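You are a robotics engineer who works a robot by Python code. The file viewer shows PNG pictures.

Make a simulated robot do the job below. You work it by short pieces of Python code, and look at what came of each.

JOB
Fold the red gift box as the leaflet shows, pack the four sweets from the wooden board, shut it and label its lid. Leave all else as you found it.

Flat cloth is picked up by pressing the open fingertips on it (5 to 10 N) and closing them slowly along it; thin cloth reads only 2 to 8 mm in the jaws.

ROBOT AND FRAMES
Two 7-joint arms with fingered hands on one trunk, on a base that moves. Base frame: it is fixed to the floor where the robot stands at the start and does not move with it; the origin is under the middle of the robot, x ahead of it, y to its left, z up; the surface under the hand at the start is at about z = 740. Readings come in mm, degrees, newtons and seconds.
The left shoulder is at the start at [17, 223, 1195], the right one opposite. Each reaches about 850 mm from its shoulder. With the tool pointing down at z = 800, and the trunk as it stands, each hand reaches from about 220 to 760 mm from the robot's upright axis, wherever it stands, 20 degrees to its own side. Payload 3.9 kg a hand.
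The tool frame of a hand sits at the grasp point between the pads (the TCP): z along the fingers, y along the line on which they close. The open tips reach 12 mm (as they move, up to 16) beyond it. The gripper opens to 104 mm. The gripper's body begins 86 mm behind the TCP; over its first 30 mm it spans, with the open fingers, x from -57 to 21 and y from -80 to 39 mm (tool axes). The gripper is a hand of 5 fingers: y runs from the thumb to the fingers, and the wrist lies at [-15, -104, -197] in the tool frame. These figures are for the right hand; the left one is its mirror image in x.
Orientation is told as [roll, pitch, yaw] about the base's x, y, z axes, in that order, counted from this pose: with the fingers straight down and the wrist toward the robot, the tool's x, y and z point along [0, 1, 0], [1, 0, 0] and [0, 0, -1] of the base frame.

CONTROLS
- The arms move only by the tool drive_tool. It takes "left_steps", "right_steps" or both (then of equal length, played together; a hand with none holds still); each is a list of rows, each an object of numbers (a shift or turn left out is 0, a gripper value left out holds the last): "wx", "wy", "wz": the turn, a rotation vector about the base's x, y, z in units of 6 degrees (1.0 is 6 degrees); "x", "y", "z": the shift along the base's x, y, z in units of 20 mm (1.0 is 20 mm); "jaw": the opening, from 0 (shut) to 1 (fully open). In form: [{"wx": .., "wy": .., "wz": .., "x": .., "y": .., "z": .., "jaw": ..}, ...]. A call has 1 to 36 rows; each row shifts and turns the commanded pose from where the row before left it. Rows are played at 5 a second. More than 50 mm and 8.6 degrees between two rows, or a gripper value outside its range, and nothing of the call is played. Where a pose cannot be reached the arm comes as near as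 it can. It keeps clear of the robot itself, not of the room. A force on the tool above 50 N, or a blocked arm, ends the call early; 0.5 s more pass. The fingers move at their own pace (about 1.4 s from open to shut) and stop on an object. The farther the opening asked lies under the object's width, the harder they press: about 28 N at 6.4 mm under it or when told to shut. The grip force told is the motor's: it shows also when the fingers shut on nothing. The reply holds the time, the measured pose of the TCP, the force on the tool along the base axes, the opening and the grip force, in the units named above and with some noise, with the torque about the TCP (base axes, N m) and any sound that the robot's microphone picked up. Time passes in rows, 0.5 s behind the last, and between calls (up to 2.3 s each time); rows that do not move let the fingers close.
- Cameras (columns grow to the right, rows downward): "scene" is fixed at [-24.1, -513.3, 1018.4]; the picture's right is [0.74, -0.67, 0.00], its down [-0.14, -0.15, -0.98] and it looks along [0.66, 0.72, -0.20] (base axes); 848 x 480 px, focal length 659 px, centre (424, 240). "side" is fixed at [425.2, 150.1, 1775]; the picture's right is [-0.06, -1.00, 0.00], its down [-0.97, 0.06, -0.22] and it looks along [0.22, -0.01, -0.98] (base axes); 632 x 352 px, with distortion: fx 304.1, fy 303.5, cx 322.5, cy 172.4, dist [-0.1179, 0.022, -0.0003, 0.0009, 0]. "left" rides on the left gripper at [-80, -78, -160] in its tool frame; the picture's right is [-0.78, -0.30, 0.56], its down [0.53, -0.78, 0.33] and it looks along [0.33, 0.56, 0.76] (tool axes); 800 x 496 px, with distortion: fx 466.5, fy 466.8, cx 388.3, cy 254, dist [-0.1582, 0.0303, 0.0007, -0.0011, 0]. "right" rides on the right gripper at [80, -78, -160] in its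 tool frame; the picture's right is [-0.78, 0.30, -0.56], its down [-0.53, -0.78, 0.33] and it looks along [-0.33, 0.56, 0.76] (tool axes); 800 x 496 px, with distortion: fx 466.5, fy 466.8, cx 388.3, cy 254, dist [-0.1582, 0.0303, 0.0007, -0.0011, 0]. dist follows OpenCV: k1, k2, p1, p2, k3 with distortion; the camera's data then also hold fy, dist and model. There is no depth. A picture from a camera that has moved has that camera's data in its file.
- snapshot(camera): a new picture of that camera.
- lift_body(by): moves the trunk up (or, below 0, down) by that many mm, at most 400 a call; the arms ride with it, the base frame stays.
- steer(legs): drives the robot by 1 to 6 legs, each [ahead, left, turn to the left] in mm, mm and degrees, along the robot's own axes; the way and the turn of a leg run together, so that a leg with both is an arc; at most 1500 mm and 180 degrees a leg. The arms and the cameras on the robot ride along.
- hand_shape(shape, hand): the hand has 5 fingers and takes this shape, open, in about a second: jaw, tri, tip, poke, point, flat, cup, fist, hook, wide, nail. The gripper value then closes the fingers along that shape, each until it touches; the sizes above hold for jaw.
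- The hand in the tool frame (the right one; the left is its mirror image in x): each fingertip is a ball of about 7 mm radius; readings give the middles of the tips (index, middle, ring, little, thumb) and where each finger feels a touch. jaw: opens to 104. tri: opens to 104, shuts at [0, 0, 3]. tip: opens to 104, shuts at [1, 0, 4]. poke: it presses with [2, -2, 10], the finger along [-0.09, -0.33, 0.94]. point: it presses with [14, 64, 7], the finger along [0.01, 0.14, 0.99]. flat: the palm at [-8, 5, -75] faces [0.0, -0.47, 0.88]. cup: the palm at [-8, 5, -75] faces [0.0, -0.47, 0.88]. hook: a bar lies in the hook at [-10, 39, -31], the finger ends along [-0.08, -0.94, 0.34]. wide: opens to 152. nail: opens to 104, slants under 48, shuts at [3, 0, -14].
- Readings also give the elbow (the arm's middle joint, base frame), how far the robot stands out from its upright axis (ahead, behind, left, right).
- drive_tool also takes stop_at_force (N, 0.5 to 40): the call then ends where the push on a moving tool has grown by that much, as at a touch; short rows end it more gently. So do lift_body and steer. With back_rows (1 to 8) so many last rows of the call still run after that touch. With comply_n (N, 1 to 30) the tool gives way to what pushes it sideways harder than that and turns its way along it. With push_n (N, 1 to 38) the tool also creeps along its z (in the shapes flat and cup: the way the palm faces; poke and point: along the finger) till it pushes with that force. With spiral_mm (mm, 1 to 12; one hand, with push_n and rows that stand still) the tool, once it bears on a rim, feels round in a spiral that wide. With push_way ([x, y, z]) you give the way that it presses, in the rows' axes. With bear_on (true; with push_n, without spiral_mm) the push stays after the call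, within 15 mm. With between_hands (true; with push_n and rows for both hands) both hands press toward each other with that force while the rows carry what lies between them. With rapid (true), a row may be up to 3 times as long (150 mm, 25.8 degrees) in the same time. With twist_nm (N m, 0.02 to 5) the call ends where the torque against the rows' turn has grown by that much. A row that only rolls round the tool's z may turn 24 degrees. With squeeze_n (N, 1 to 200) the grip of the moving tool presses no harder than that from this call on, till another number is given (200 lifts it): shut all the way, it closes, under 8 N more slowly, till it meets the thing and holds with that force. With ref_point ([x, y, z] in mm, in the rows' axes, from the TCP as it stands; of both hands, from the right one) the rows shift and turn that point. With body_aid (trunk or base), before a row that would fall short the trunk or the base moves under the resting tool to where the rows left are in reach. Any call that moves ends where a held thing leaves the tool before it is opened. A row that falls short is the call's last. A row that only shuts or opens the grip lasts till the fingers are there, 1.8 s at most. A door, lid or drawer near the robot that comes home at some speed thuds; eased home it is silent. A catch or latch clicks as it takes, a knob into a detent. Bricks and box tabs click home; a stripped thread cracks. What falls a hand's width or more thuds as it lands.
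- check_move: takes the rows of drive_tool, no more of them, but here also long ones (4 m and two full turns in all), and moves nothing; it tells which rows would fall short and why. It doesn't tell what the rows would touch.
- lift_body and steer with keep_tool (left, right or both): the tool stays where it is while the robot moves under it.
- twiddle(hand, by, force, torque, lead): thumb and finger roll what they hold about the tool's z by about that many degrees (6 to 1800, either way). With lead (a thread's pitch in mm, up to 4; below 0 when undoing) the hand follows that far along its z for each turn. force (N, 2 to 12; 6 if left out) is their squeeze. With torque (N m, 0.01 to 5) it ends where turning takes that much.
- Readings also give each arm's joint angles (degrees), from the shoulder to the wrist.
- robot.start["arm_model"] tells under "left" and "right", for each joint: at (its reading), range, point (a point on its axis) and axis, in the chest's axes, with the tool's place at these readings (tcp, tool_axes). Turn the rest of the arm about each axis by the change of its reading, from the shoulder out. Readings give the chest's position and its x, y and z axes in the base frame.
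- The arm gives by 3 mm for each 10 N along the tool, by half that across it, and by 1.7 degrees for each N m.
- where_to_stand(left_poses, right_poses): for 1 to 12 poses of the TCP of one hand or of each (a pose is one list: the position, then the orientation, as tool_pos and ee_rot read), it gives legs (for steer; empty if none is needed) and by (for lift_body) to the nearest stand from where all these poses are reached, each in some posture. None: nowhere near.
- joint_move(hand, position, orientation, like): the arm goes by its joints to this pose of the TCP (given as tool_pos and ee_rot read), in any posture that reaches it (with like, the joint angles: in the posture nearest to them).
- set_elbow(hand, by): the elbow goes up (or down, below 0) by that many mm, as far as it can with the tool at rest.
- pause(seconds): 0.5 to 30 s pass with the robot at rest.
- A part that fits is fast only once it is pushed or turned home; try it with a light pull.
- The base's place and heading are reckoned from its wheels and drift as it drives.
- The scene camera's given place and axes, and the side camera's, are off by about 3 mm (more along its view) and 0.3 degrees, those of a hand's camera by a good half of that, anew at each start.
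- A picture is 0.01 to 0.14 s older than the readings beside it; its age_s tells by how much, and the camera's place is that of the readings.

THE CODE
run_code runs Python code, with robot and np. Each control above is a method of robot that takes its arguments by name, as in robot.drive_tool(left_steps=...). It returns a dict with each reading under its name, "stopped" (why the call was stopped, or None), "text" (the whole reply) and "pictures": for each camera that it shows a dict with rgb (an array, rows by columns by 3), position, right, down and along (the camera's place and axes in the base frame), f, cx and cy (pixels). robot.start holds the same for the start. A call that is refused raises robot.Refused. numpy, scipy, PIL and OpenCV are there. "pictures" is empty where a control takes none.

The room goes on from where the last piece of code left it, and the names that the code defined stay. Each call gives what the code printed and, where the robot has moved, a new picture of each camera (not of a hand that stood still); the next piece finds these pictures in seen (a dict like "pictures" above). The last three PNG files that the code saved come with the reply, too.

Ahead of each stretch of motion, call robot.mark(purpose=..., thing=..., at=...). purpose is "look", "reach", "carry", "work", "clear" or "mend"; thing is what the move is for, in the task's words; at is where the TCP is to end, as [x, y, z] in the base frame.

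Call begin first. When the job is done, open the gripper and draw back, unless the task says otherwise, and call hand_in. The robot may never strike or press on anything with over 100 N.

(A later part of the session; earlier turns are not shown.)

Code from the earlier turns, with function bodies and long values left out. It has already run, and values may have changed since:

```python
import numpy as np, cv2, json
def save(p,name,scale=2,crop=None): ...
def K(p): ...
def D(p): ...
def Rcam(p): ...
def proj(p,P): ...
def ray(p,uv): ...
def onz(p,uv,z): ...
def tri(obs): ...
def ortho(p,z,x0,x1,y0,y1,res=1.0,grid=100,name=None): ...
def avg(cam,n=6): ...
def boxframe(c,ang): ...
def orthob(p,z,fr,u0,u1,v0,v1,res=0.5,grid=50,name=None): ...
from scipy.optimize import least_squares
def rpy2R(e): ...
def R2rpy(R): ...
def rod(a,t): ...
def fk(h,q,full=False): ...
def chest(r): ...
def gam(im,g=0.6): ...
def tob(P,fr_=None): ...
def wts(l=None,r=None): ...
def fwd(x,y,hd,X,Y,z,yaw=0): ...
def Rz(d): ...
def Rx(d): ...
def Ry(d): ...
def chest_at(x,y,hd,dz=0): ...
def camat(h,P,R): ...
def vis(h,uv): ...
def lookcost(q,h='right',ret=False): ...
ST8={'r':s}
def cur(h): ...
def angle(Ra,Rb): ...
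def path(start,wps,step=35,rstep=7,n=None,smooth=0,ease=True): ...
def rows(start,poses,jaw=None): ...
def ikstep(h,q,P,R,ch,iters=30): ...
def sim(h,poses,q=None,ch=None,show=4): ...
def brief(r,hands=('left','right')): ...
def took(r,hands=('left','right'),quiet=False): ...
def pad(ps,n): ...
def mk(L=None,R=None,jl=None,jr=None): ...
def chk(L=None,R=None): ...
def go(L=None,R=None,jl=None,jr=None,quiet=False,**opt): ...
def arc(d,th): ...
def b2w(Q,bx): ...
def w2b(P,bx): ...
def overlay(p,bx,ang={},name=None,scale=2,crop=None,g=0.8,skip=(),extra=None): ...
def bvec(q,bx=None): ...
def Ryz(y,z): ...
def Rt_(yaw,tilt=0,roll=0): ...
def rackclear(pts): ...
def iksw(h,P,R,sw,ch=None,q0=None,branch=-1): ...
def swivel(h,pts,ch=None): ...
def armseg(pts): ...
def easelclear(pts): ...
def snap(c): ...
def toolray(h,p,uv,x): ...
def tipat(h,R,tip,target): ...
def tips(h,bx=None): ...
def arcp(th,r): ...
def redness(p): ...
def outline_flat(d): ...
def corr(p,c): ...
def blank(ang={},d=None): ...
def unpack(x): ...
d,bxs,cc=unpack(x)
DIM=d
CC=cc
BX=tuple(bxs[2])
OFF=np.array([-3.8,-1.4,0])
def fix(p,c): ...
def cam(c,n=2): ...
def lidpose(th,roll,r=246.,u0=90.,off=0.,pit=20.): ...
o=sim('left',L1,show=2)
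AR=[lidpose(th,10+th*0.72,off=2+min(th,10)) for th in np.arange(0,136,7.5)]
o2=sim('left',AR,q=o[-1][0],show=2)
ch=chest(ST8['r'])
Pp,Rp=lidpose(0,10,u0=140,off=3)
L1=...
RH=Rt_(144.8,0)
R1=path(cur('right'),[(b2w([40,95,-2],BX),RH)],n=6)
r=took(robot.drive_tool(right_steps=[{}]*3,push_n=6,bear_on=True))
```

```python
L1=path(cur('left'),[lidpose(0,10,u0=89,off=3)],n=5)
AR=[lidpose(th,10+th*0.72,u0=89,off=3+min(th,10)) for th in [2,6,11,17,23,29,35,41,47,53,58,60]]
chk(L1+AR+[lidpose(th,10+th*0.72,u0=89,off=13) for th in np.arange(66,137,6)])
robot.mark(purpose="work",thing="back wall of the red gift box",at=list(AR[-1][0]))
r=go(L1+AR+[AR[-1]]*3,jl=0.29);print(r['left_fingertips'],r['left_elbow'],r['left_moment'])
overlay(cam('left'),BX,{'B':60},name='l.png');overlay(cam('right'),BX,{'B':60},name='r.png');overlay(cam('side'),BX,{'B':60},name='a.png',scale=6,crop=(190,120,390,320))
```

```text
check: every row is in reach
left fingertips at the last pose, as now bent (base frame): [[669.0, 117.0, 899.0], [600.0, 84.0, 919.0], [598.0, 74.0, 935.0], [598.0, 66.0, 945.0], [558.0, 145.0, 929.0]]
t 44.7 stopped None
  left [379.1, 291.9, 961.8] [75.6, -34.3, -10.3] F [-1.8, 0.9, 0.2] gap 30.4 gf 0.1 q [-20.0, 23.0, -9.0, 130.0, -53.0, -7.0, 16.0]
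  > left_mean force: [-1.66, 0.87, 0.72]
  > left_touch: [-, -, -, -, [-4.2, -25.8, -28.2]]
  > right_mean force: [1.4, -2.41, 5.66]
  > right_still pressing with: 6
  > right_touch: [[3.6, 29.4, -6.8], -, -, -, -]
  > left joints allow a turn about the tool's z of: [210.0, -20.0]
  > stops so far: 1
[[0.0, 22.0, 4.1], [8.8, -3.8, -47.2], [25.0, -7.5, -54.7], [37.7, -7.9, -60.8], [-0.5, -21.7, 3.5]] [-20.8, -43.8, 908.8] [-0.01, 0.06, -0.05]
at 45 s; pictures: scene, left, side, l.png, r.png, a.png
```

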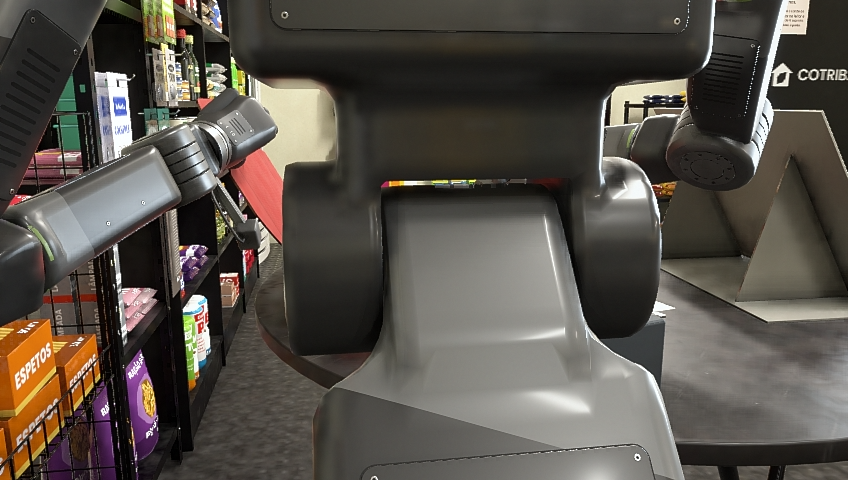

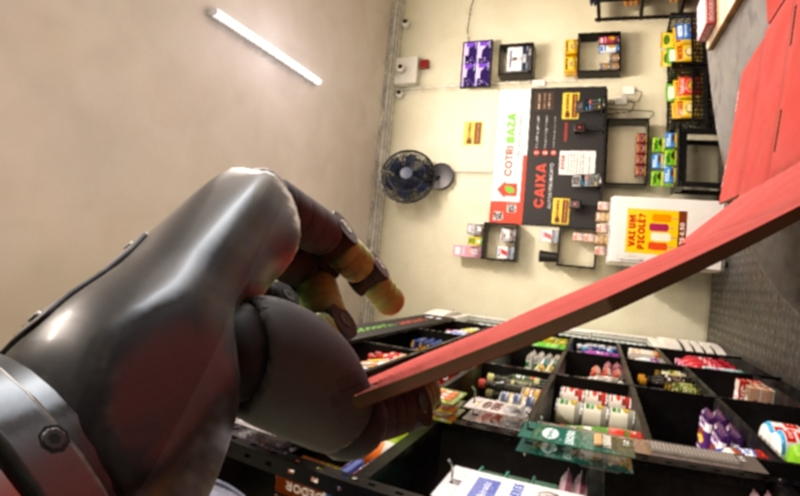

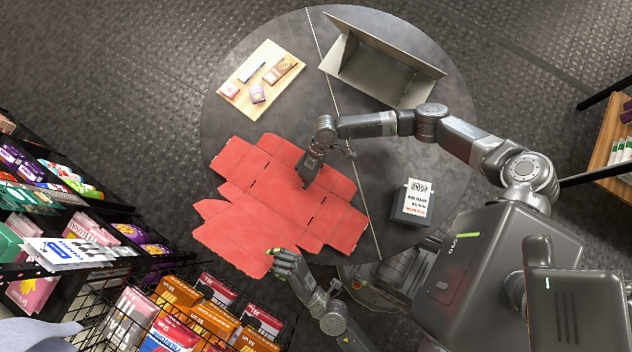

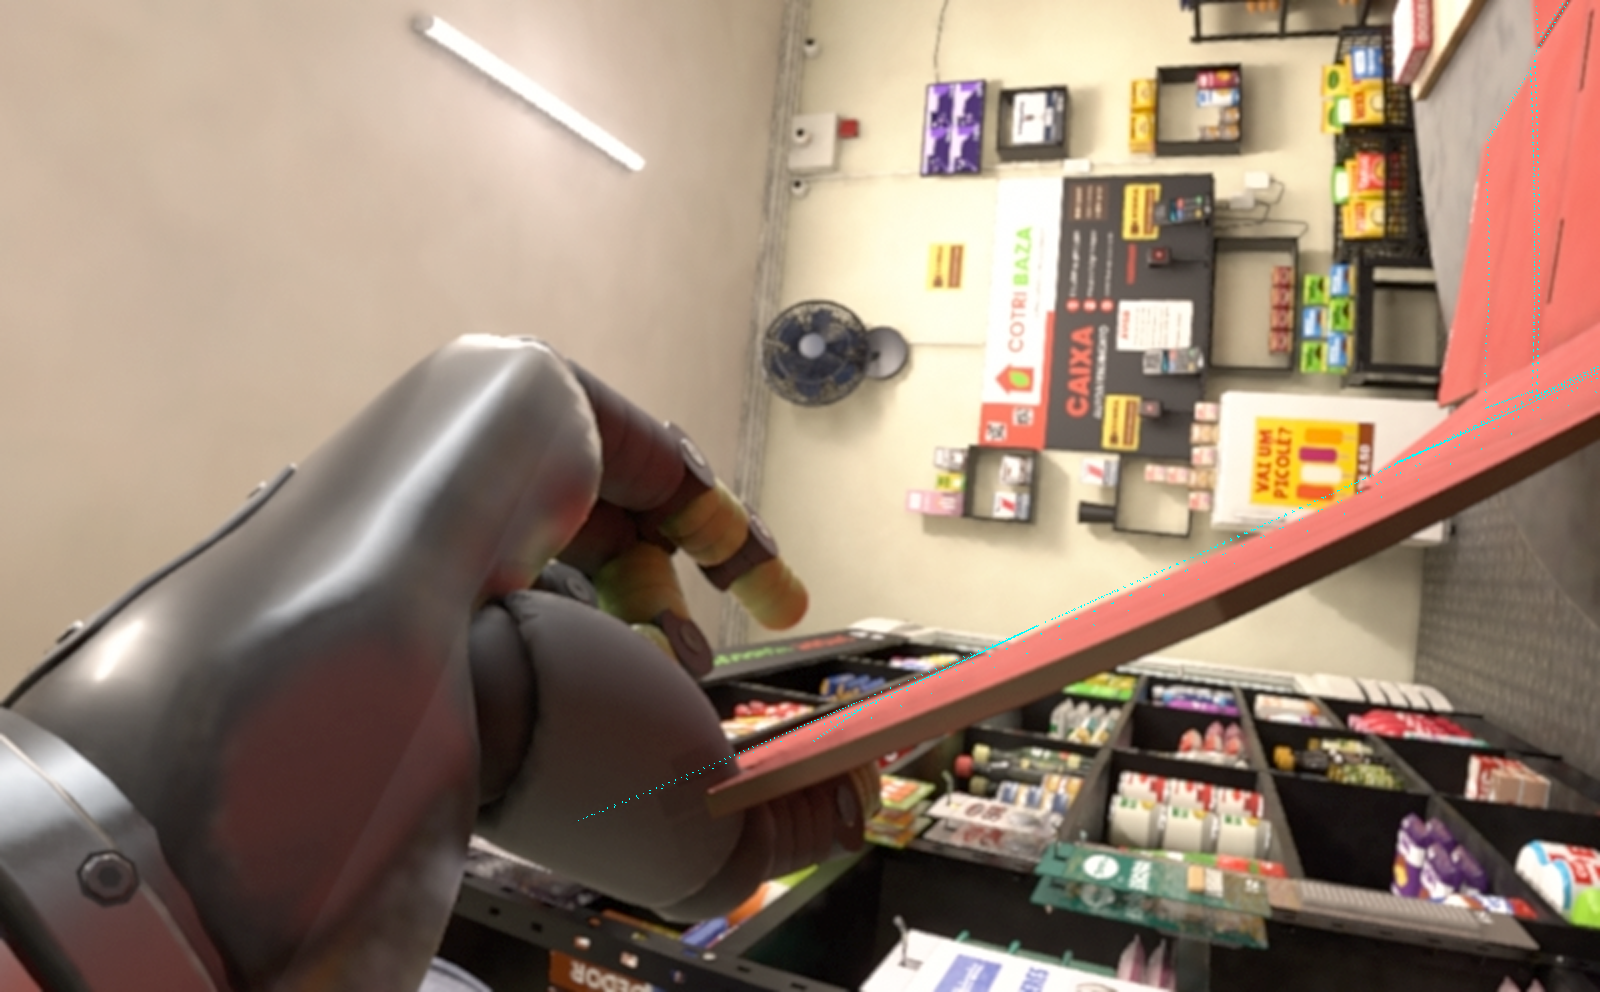

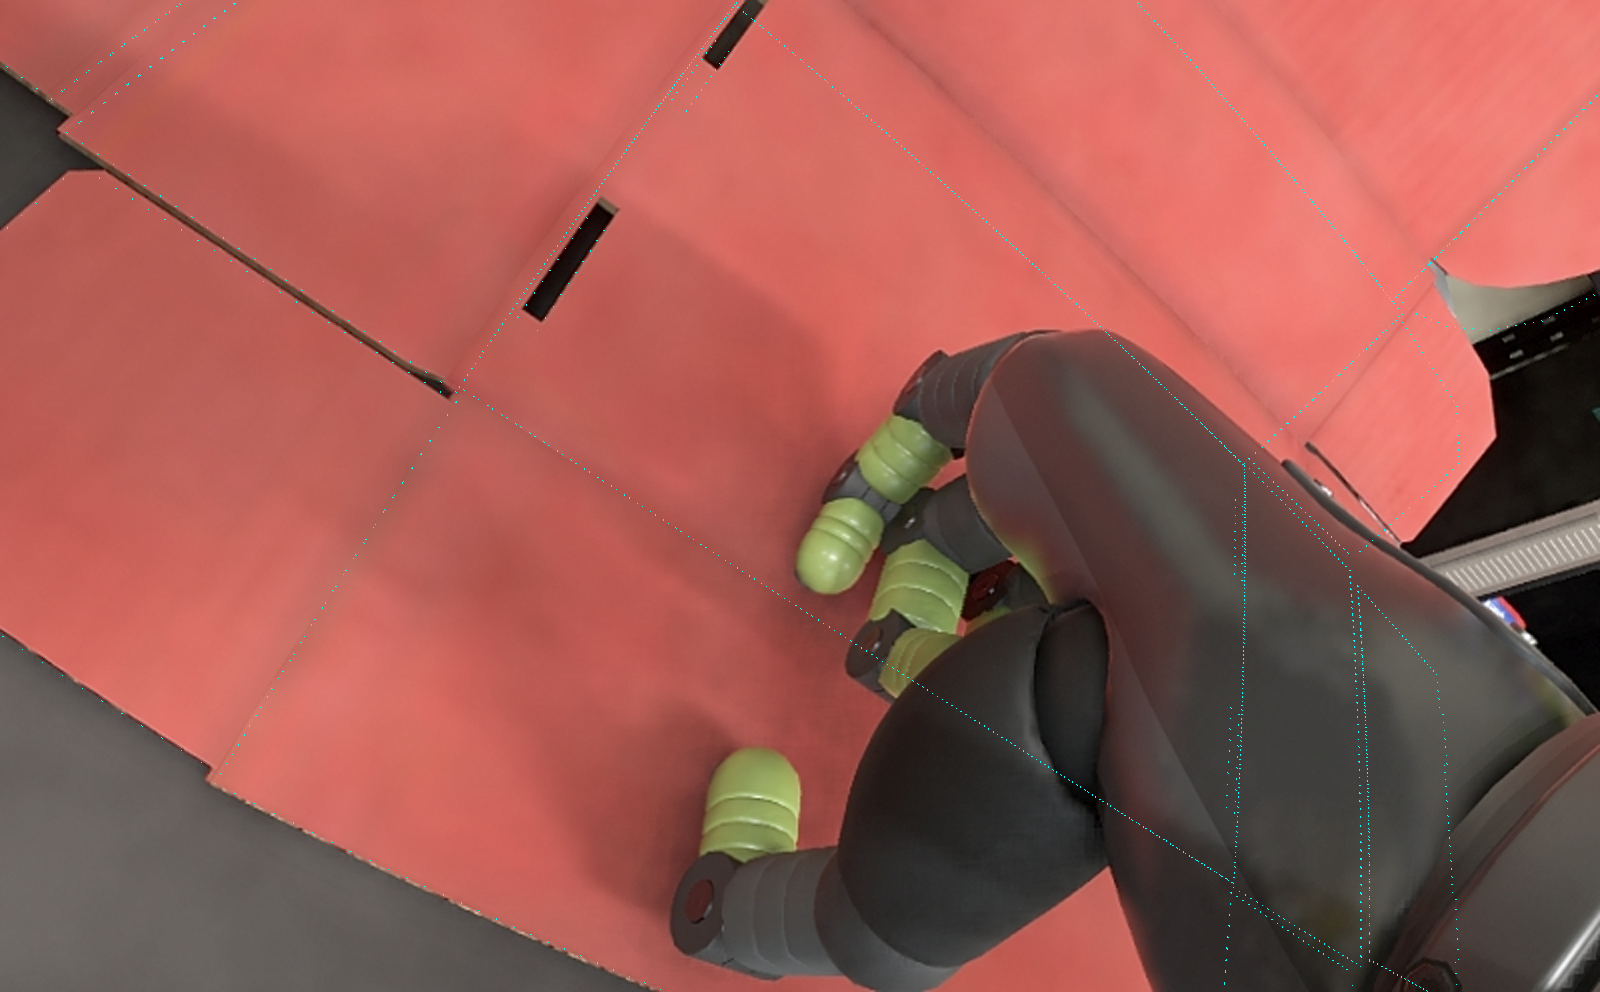

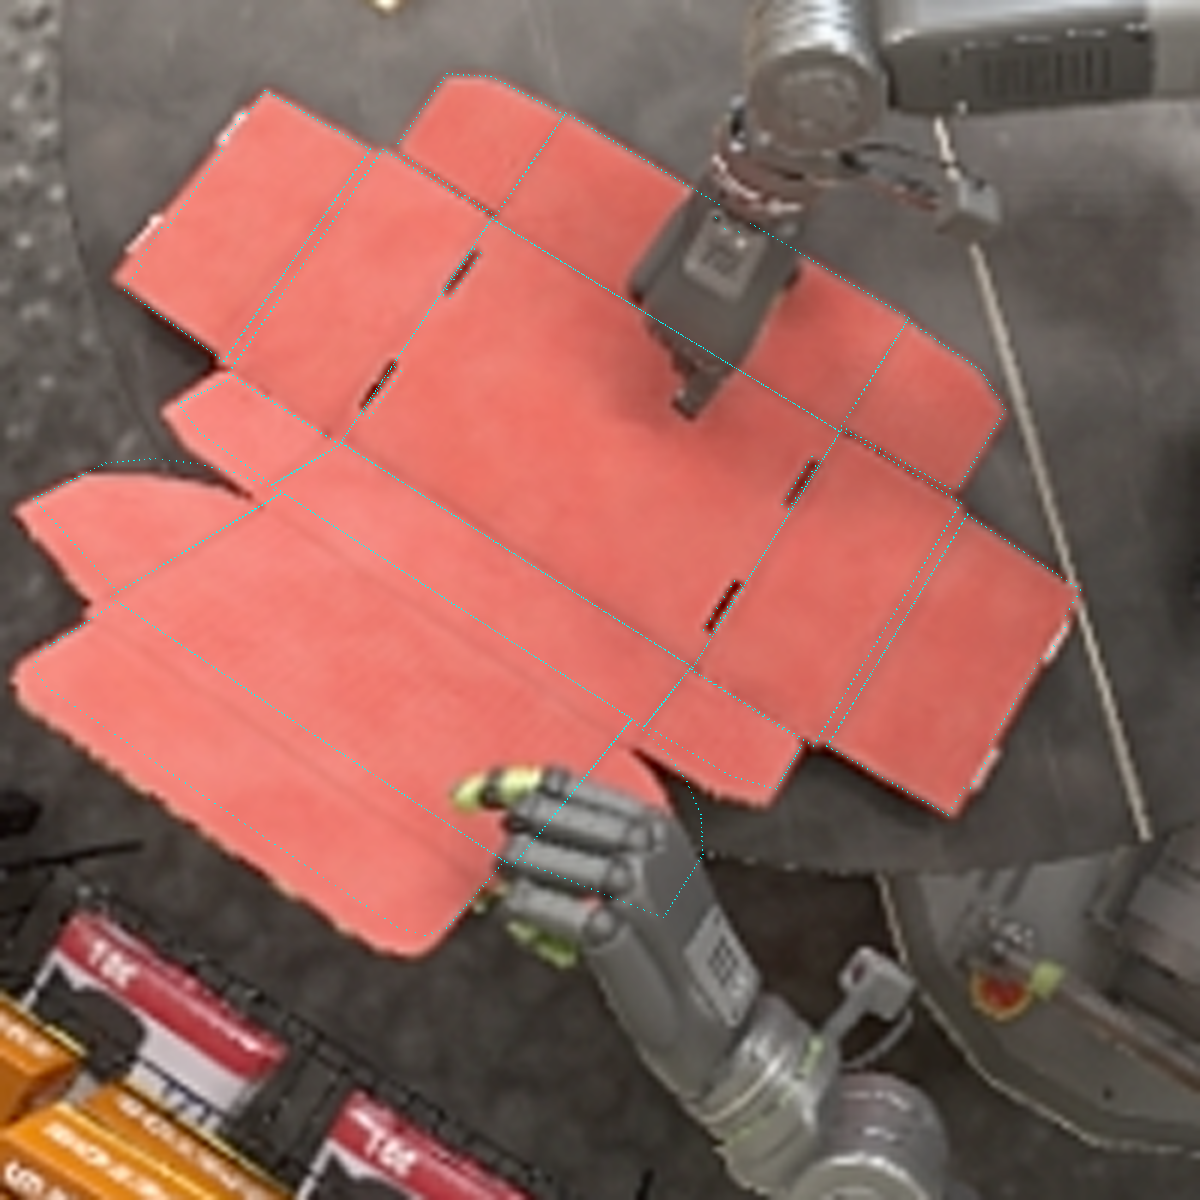

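```python
def b2w(Q,bx):
    """bx=(x,y,z,ang[,tilt about u,tilt about v])"""
    c,u,v=boxframe(bx[:2],bx[3]);Q=np.asarray(Q,float)
    if len(bx)>4: Q=Q@(Rx(bx[4])@Ry(bx[5])).T
    return c+Q[...,0:1]*u+Q[...,1:2]*v+(Q[...,2:3]+bx[2])*np.array([0,0,1.])
def fitpts(obs,bx0,ang0,free,fpose=(0,1,3),extra=None):
    """obs: (cam,panel,vertex index or local xy,(u,v))"""
    bx0=np.array(list(bx0)+[0,0][:6-len(bx0)],float);fp=list(fpose)
    def un(x):
        b=bx0.copy();b[fp]=x[:len(fp)];a=dict(ang0);a.update(zip(free,x[len(fp):]));return b,a
    def f(x):
        b,a=un(x);pl,fr_=blank(a);rs=[]
        for p,k,i,uv in obs:
            Q=pl[k][i] if np.ndim(i)==0 else fr_[k][0]+fr_[k][1]*i[0]+fr_[k][2]*i[1]
            rs+=list(proj(p,b2w(Q,b))-uv)
        if extra: rs+=list(extra(b,a,pl))
        return np.r_[rs,0.01*(x-x0)]
    x0=np.r_[bx0[fp],[ang0.get(k,0.) for k in free]]
    o=least_squares(f,x0,loss='soft_l1',f_scale=1.5);b,a=un(o.x)
    print('pose',b.round(1),{k:round(float(a[k]),1) for k in free},'res',np.linalg.norm(o.fun[:2*len(obs)].reshape(-1,2),axis=1).round(1))
    return tuple(b),a
def S6(u,v,o=(190,120),sc=6): return (o[0]+(u+.5)/sc-.5,o[1]+(v+.5)/sc-.5)
def S2(u,v): return ((u+.5)/2-.5,(v+.5)/2-.5)
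cs,cr,cl=cam('side'),cam('right'),cam('left')
obs=[(cs,'Wm',2,S6(15,508)),(cs,'eBm',3,S6(160,412)),(cs,'eBp',3,S6(770,806)),(cs,'Im',11,S6(112,278)),(cs,'Ip',11,S6(950,817)),(cs,'Ip',2,S6(1080,592)),(cs,'Im',2,S6(266,90)),(cs,'L',3,S6(85,603)),
 (cr,'eBm',3,S2(1497,435)),(cr,'B',3,S2(1432,262)),(cr,'base',0,S2(1310,445)),(cr,'slotp-1',0,S2(717,68)),(cr,'slotp1',3,S2(542,321)),(cr,'F',2,S2(205,778)),
 (cl,'Wp',2,S2(708,792)),(cl,'Im',11,S2(1440,402))]
b1,a1=fitpts(obs,BX,{'B':50},['B','L','F','Wp','Sm'],fpose=(0,1,2,3,4,5))
print(tips('left'))
overlay(cl,b1,a1,name='l.png');overlay(cr,b1,a1,name='r.png');overlay(cs,b1,a1,name='a.png',scale=6,crop=(190,120,390,320))
```

```text
pose [590.2 255.  756.6 -35.6  -6.8   1.6] {'B': 36.1, 'L': 21.0, 'F': 7.6, 'Wp': 2.9, 'Sm': -3.0} res [0.1 0.5 1.7 0.8 0.4 0.2 1.2 1.9 3.5 5.1 0.8 3.9 0.9 0.7 1.  2.6]
[[  79.9 -176.4  231.2]
 [ 137.  -186.6  234.2]
 [ 145.4 -197.   246.6]
 [ 151.3 -203.2  257.8]
 [  95.6 -208.7  206.3]]
at 45 s; pictures: l.png, r.png, a.png
```

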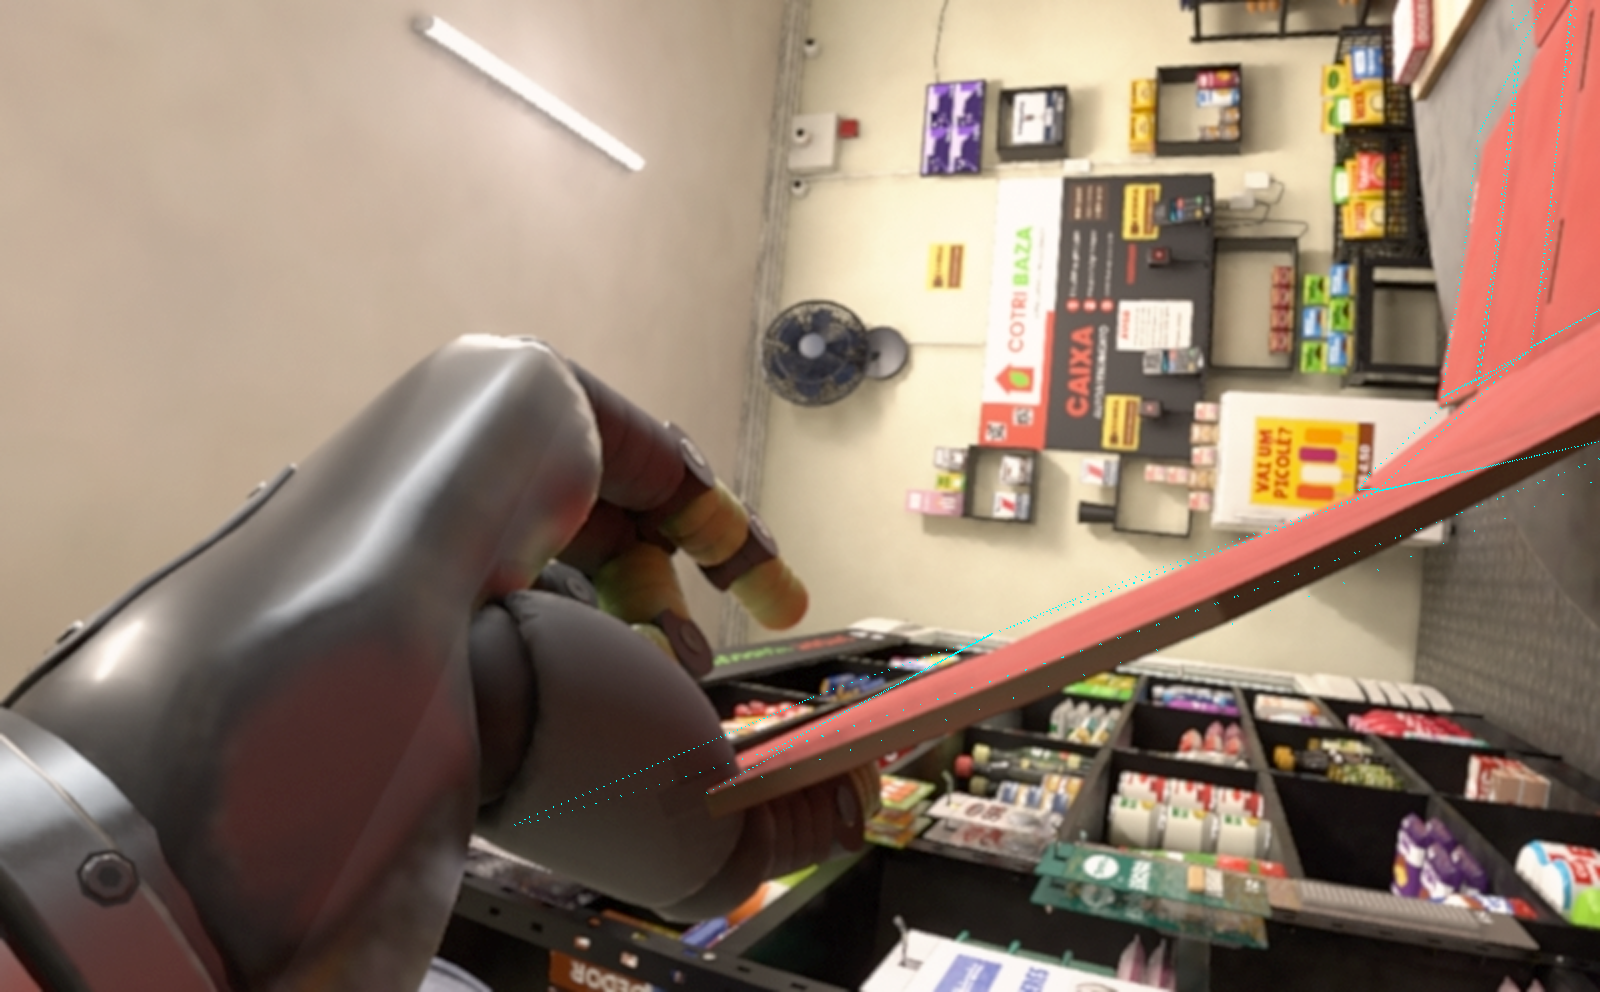

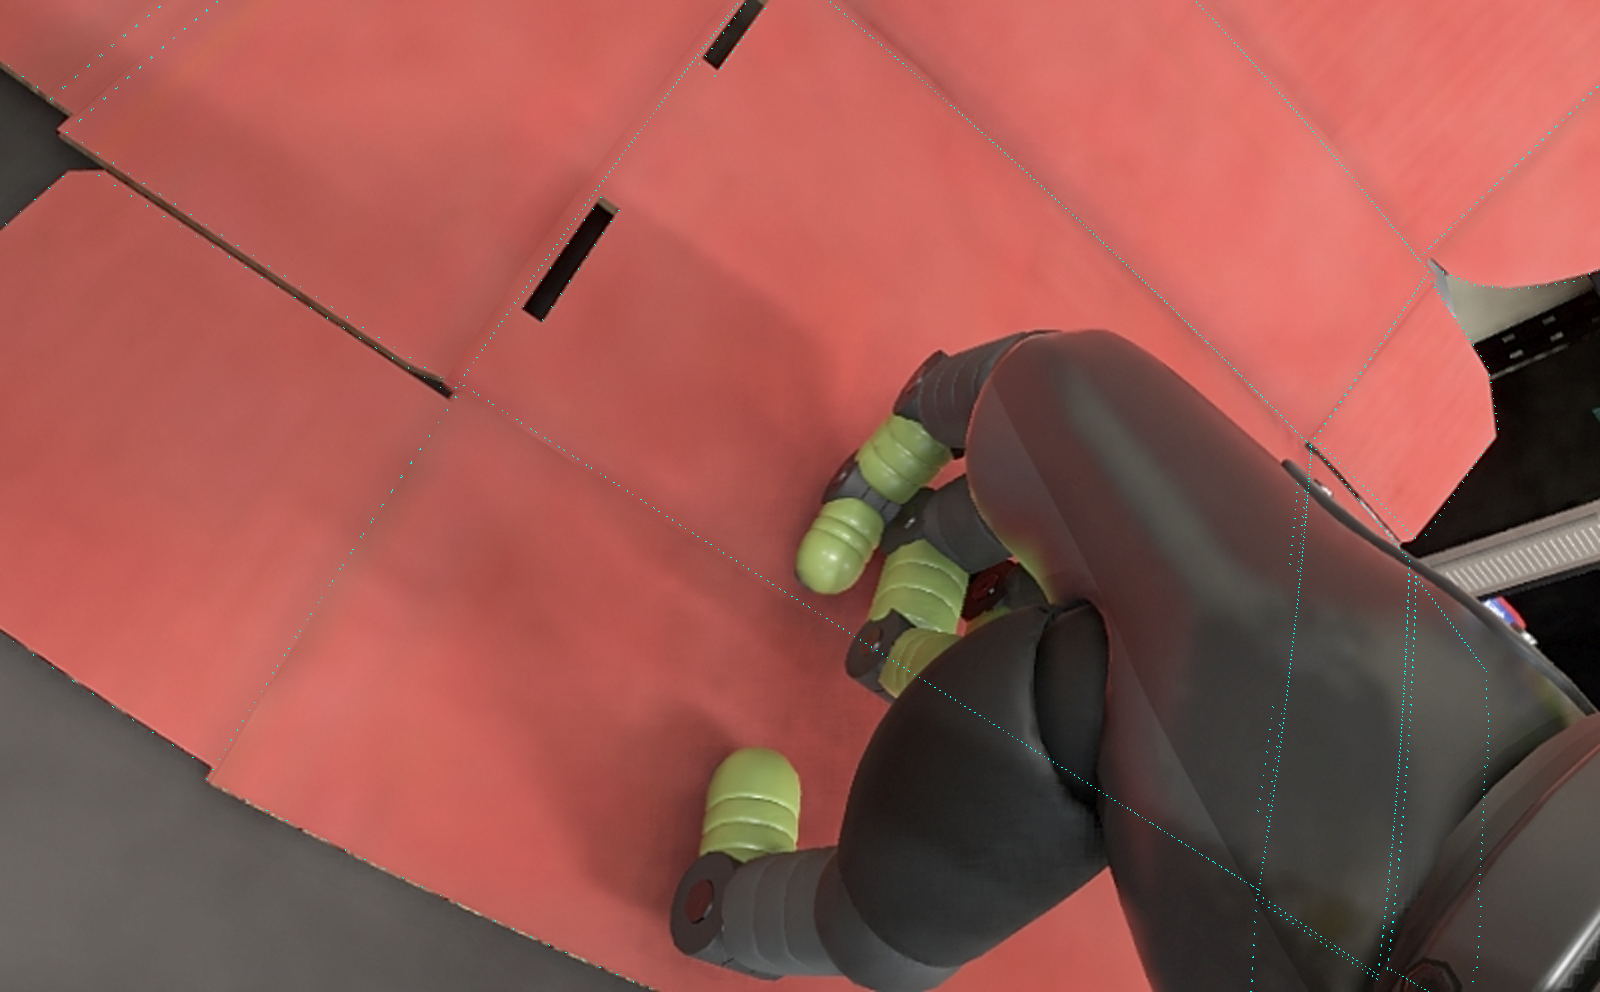

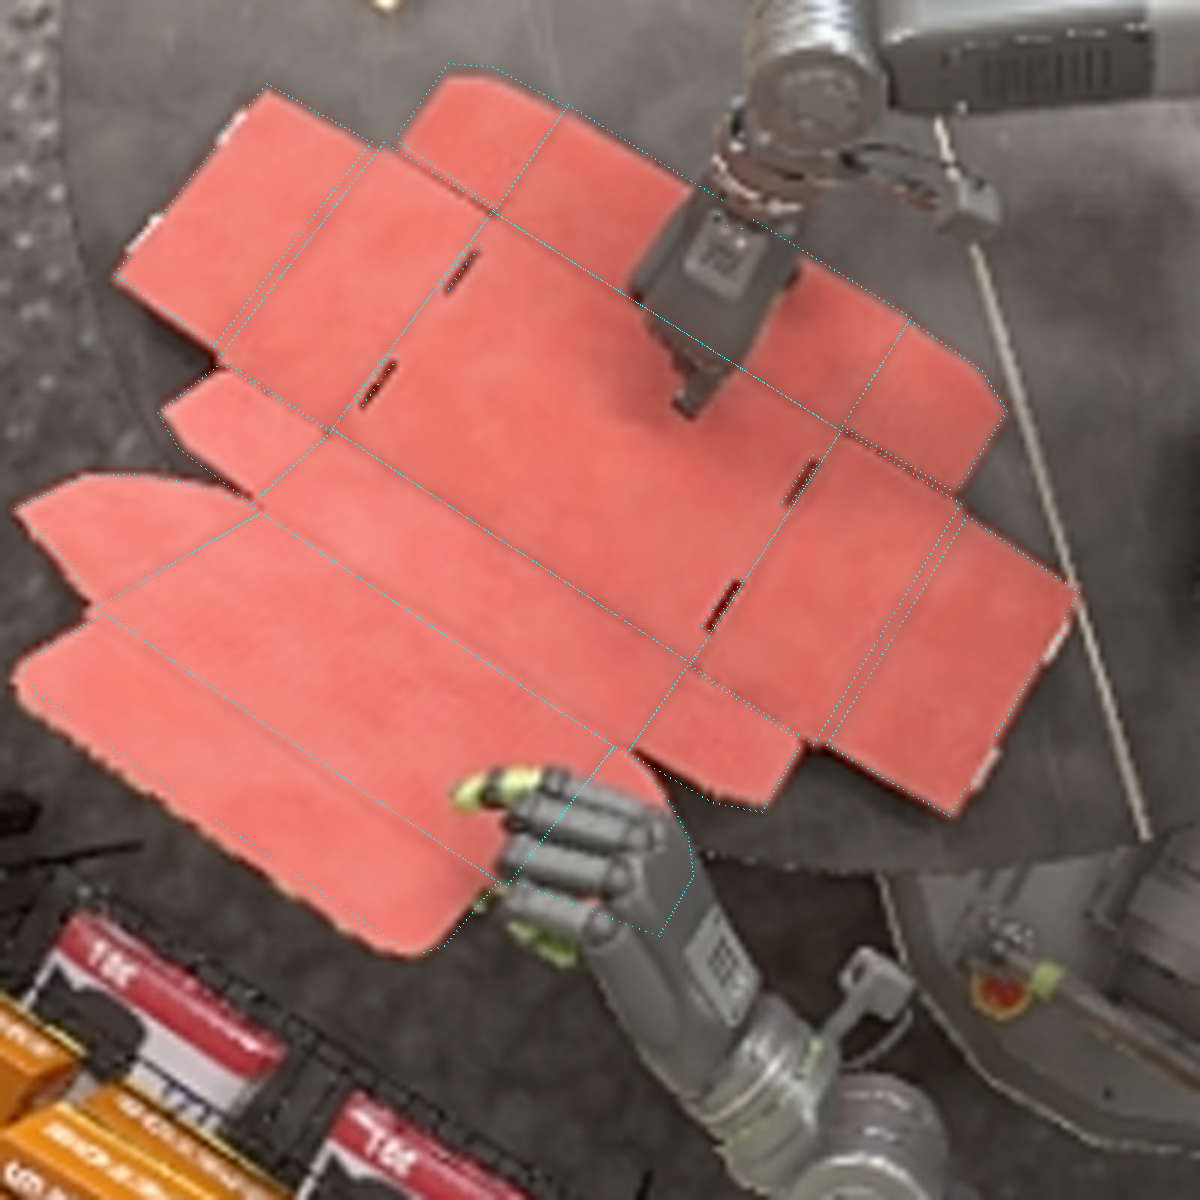

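```python
robot.mark(purpose="work",thing="back wall of the red gift box",at=list(lidpose(102,80,r=238,u0=85,off=13)[0]))
r=took(robot.drive_tool(right_steps=[{}]*3,push_n=14,bear_on=True),['right'])
ths=[62,66,71,76,81,86,91,96,100,102]
AR=[lidpose(th,10+th*0.72,r=246-8*(th-60)/42,u0=89-4*min(1,(th-60)/20),off=13) for th in ths]
r=go(AR+[AR[-1]]*3);print(r['left_elbow'],r['left_moment'])
cs,cr,cl=cam('side'),cam('right'),cam('left');g={'B':85,'L':24}
overlay(cl,BX,g,name='l.png');overlay(cr,BX,g,name='r.png');overlay(cs,BX,g,name='a.png',scale=6,crop=(190,120,390,320))
```

```text
t 45.5 stopped None
  right [642.6, 171.4, 737.2] [0.0, -0.8, 144.8] F [1.4, -1.1, 12.5] gap 34.8 gf 0.1 q [43.0, 25.0, -55.0, 72.0, 80.0, -64.0, -63.0]
  > left_mean force: [-1.56, 1.26, -0.28]
  > left_touch: [-, -, -, -, [-4.9, -26.3, -26.7]]
  > right_mean force: [1.49, -2.09, 9.14]
  > right_still pressing with: 14
  > right_touch: [[3.9, 28.2, -8.2], -, -, -, -]
  > right joints allow a turn about the tool's z of: [150.0, -80.0]
  > stops so far: 1
t 49.4 stopped None
  left [526.5, 199.2, 968.1] [87.9, -6.0, -15.3] F [-2.2, -0.5, 0.2] gap 28.0 gf 0.0 q [6.0, 18.0, -51.0, 125.0, -51.0, -44.0, -26.0]
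  > left_mean force: [-0.65, 0.47, 0.22]
  > left_touch: [-, -, -, -, [-5.7, -26.7, -31.6]]
  > right_mean force: [-0.23, -2.31, 14.53]
  > right_still pressing with: 14
  > right_touch: [[5.4, 21.2, -7.4], -, -, -, [-0.1, -27.0, -7.3]]
  > left joints allow a turn about the tool's z of: [100.0, -20.0]
  > stops so far: 1
[86.1, 38.8, 884.8] [0.01, -0.01, -0.03]
at 49 s; pictures: scene, left, side, l.png, r.png, a.png
```

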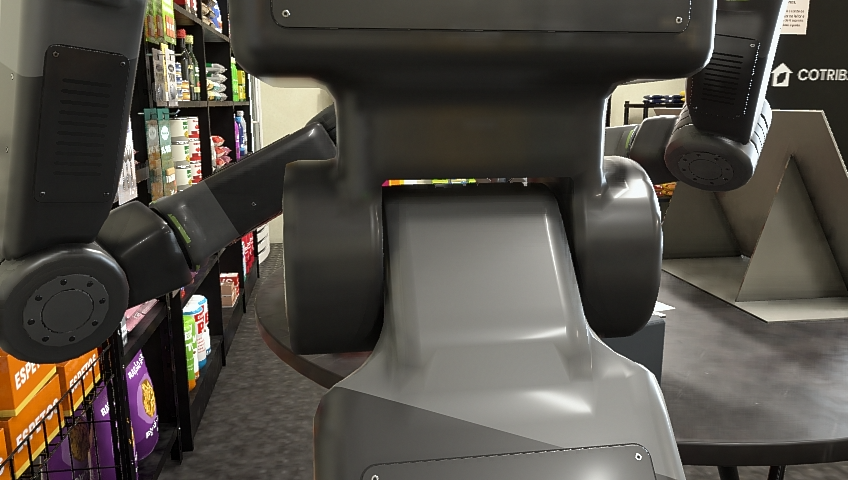

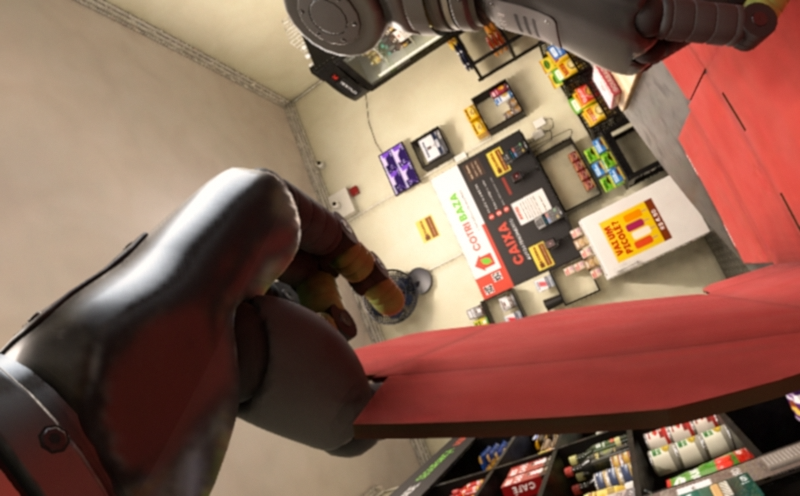

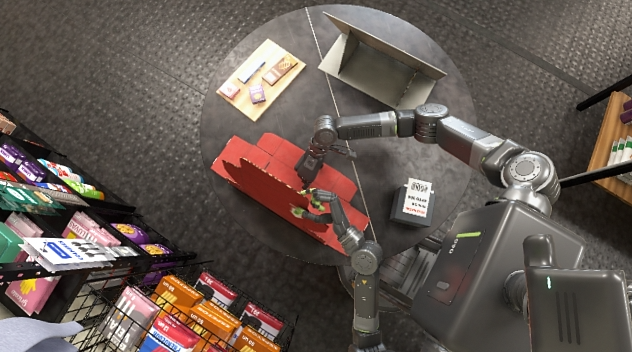

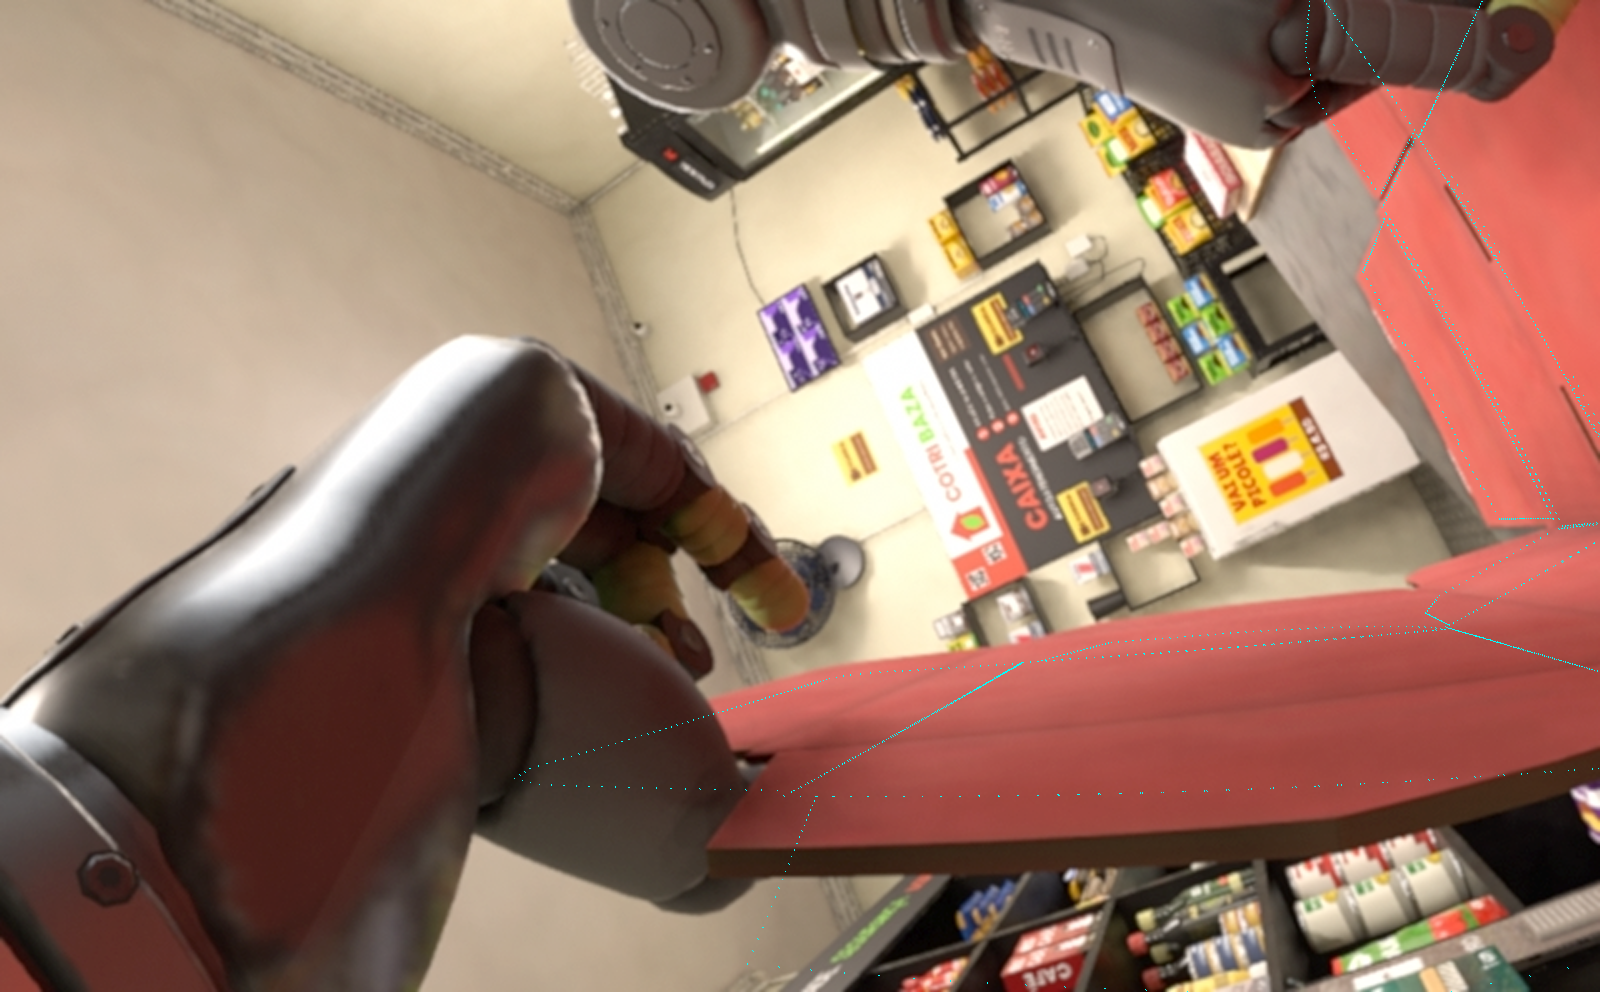

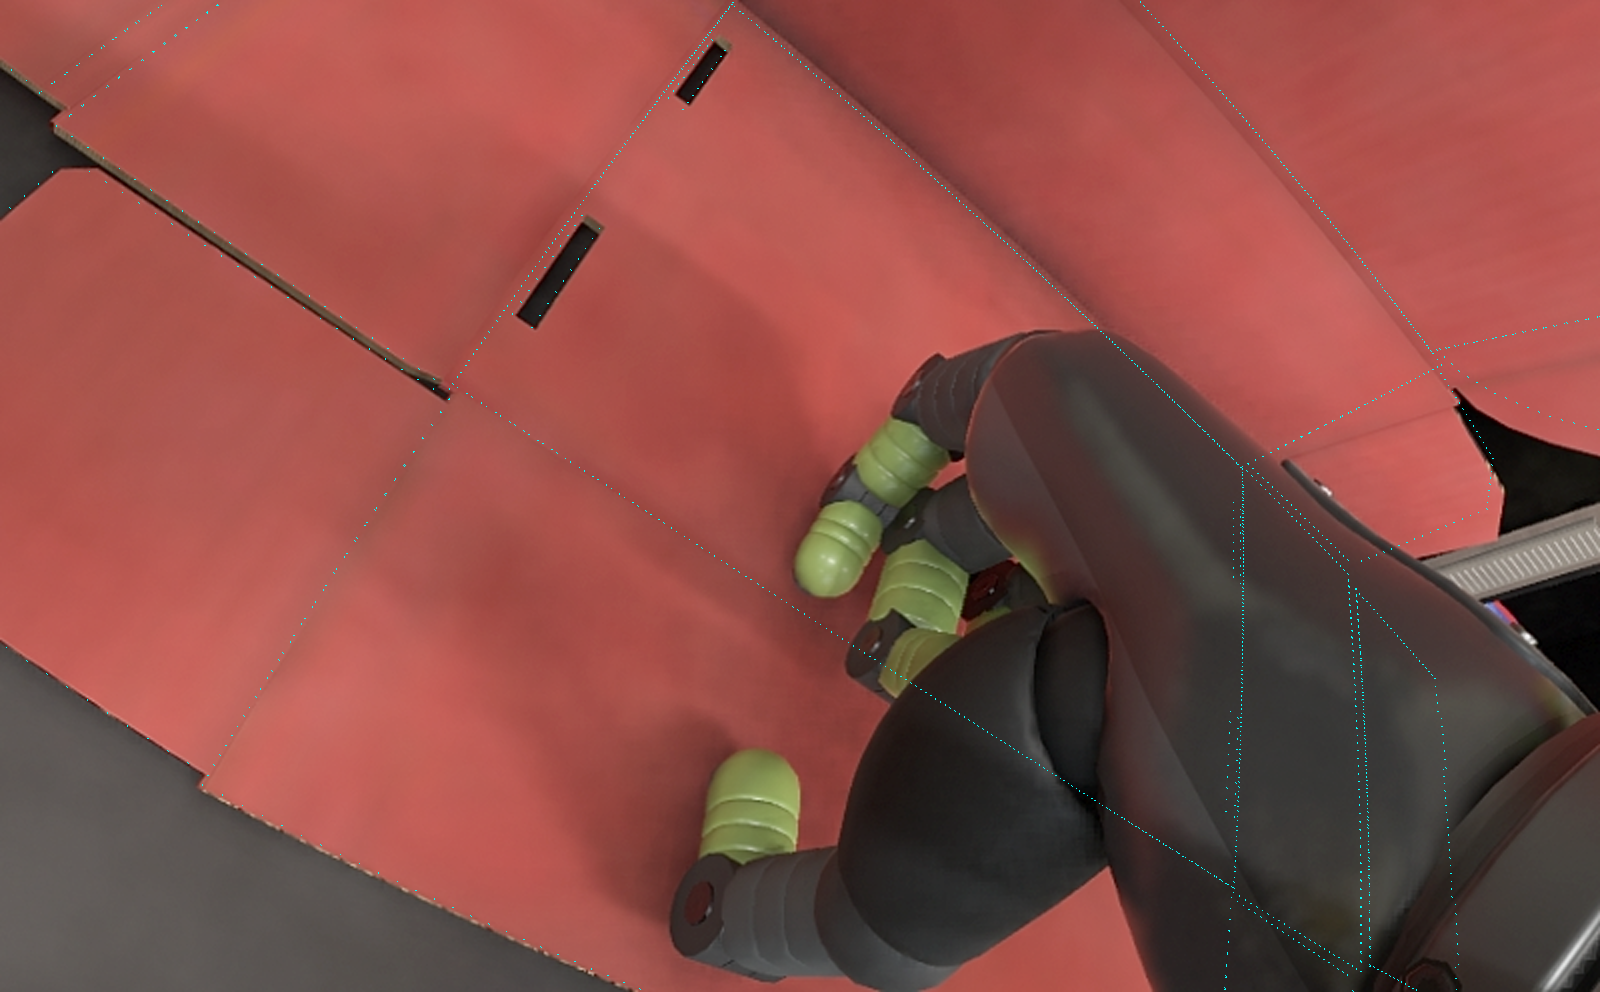

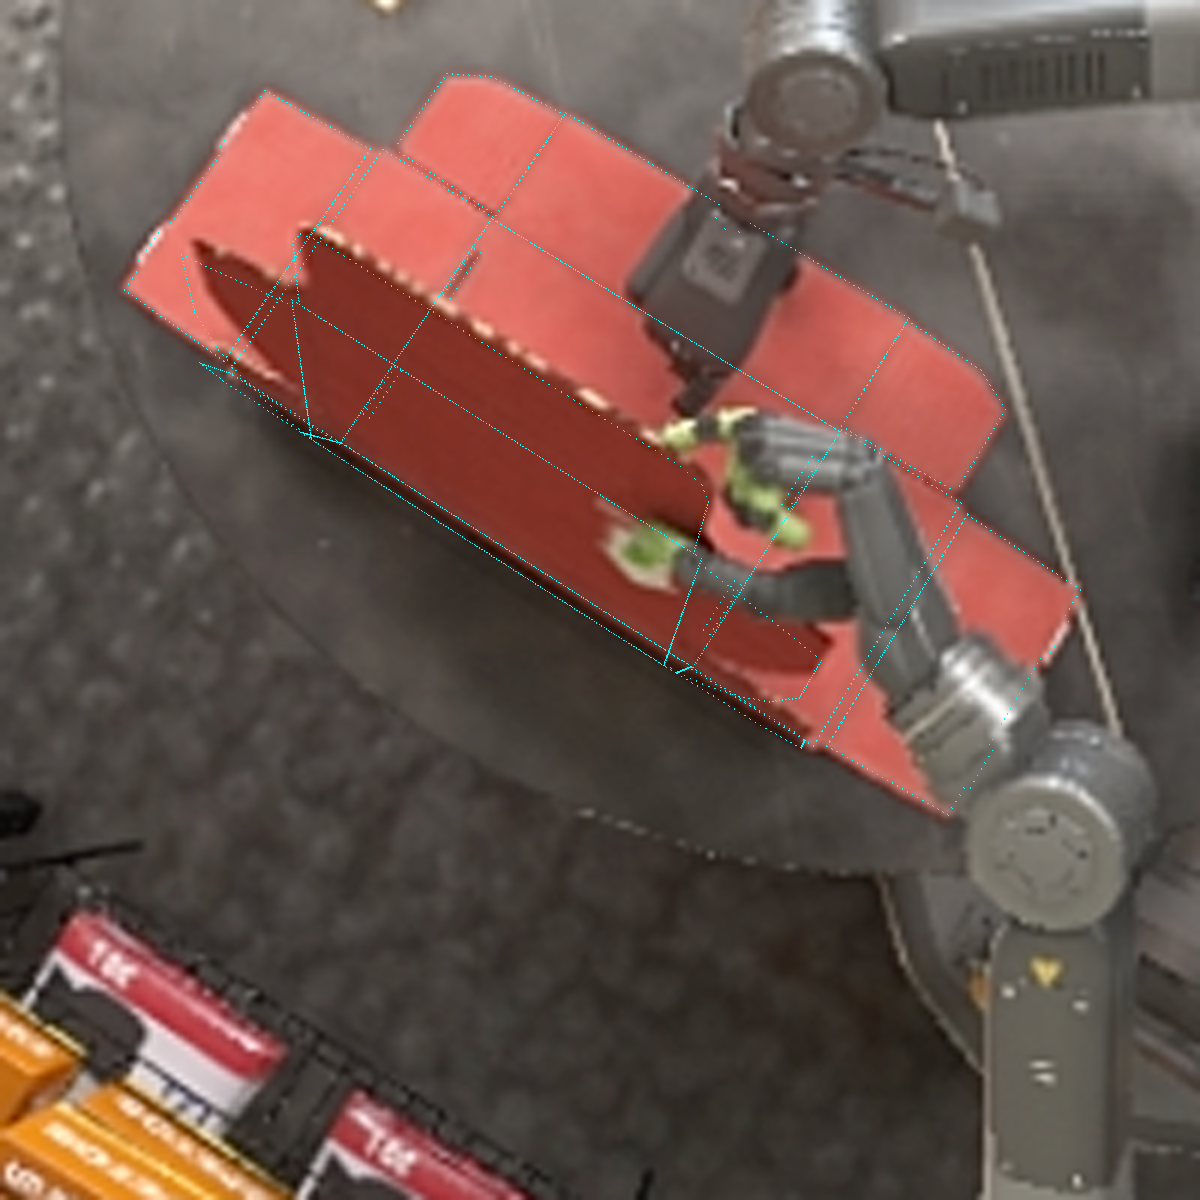

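```python
obs=[(cs,'Wm',2,S6(195,242)),(cs,'Wp',2,S6(832,640)),(cs,'Im',11,S6(122,291)),(cs,'Ip',11,S6(947,815)),(cs,'Ip',2,S6(1080,592)),(cs,'Im',2,S6(266,90)),
 (cr,'eBm',3,S2(1501,532)),(cr,'eBm',2,S2(1503,490)),(cr,'B',3,S2(1458,404)),(cr,'slotp-1',0,S2(689,104)),(cr,'slotp1',3,S2(536,329)),(cr,'F',2,S2(200,785)),
 (cl,'Wp',2,S2(708,850)),(cl,'Wp',3,S2(1330,820)),(cl,'Im',11,S2(1490,523)),(cl,'Im',2,S2(1358,272)),(cl,'eBm',3,S2(1408,580))]
b1,a1=fitpts(obs,BX,{'B':90,'L':20},['B','L','Wp'],fpose=(0,1,3))
print(tips('left'))
```

```text
pose [589.6 257.1 742.2 -35.5   0.    0. ] {'B': 95.4, 'L': 11.0, 'Wp': 2.5} res [ 1.6  0.6  1.   0.6  0.6  0.6  4.6  1.2  4.4  4.2  0.5  3.3  1.4 23.5
  5.   1.9 10.2]
[[ 71.    1.3 228.1]
 [128.   -6.5 236. ]
 [136.3  -9.3 252. ]
 [142.2  -9.  264.8]
 [ 86.  -40.8 225. ]]
at 49 s; pictures: none, as the robot has not moved
```

```python
BX=(589.6,257.0,742.2,-35.5)
ths=[99,93,86,79,72,67,65]
AR=[lidpose(th,10+th*0.72,r=238+8*(102-th)/37,u0=85,off=13) for th in ths]
robot.mark(purpose="work",thing="lid of the red gift box (rock the blank back)",at=list(AR[-1][0]))
r=go(AR+[AR[-1]]*2,jl=0.8)
cs,cr,cl=cam('side'),cam('right'),cam('left');g={'B':70,'L':0}
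overlay(cl,BX,g,name='l.png');overlay(cr,BX,g,name='r.png');overlay(cs,BX,g,name='a.png',scale=6,crop=(190,120,390,320))
```

```text
t 51.6 stopped None
  left [400.1, 287.4, 971.7] [77.3, -31.0, -12.0] F [-0.3, -0.6, -0.5] gap 81.0 gf 0.1 q [-14.0, 29.0, -18.0, 131.0, -52.0, -17.0, 13.0]
  > left_mean force: [-0.41, -0.09, -0.59]
  > right_mean force: [1.64, -1.83, 13.54]
  > right_still pressing with: 14
  > right_touch: [[4.9, 21.8, -5.6], -, -, -, -]
  > left joints allow a turn about the tool's z of: [210.0, -20.0]
  > stops so far: 1
at 52 s; pictures: scene, left, side, l.png, r.png, a.png
```

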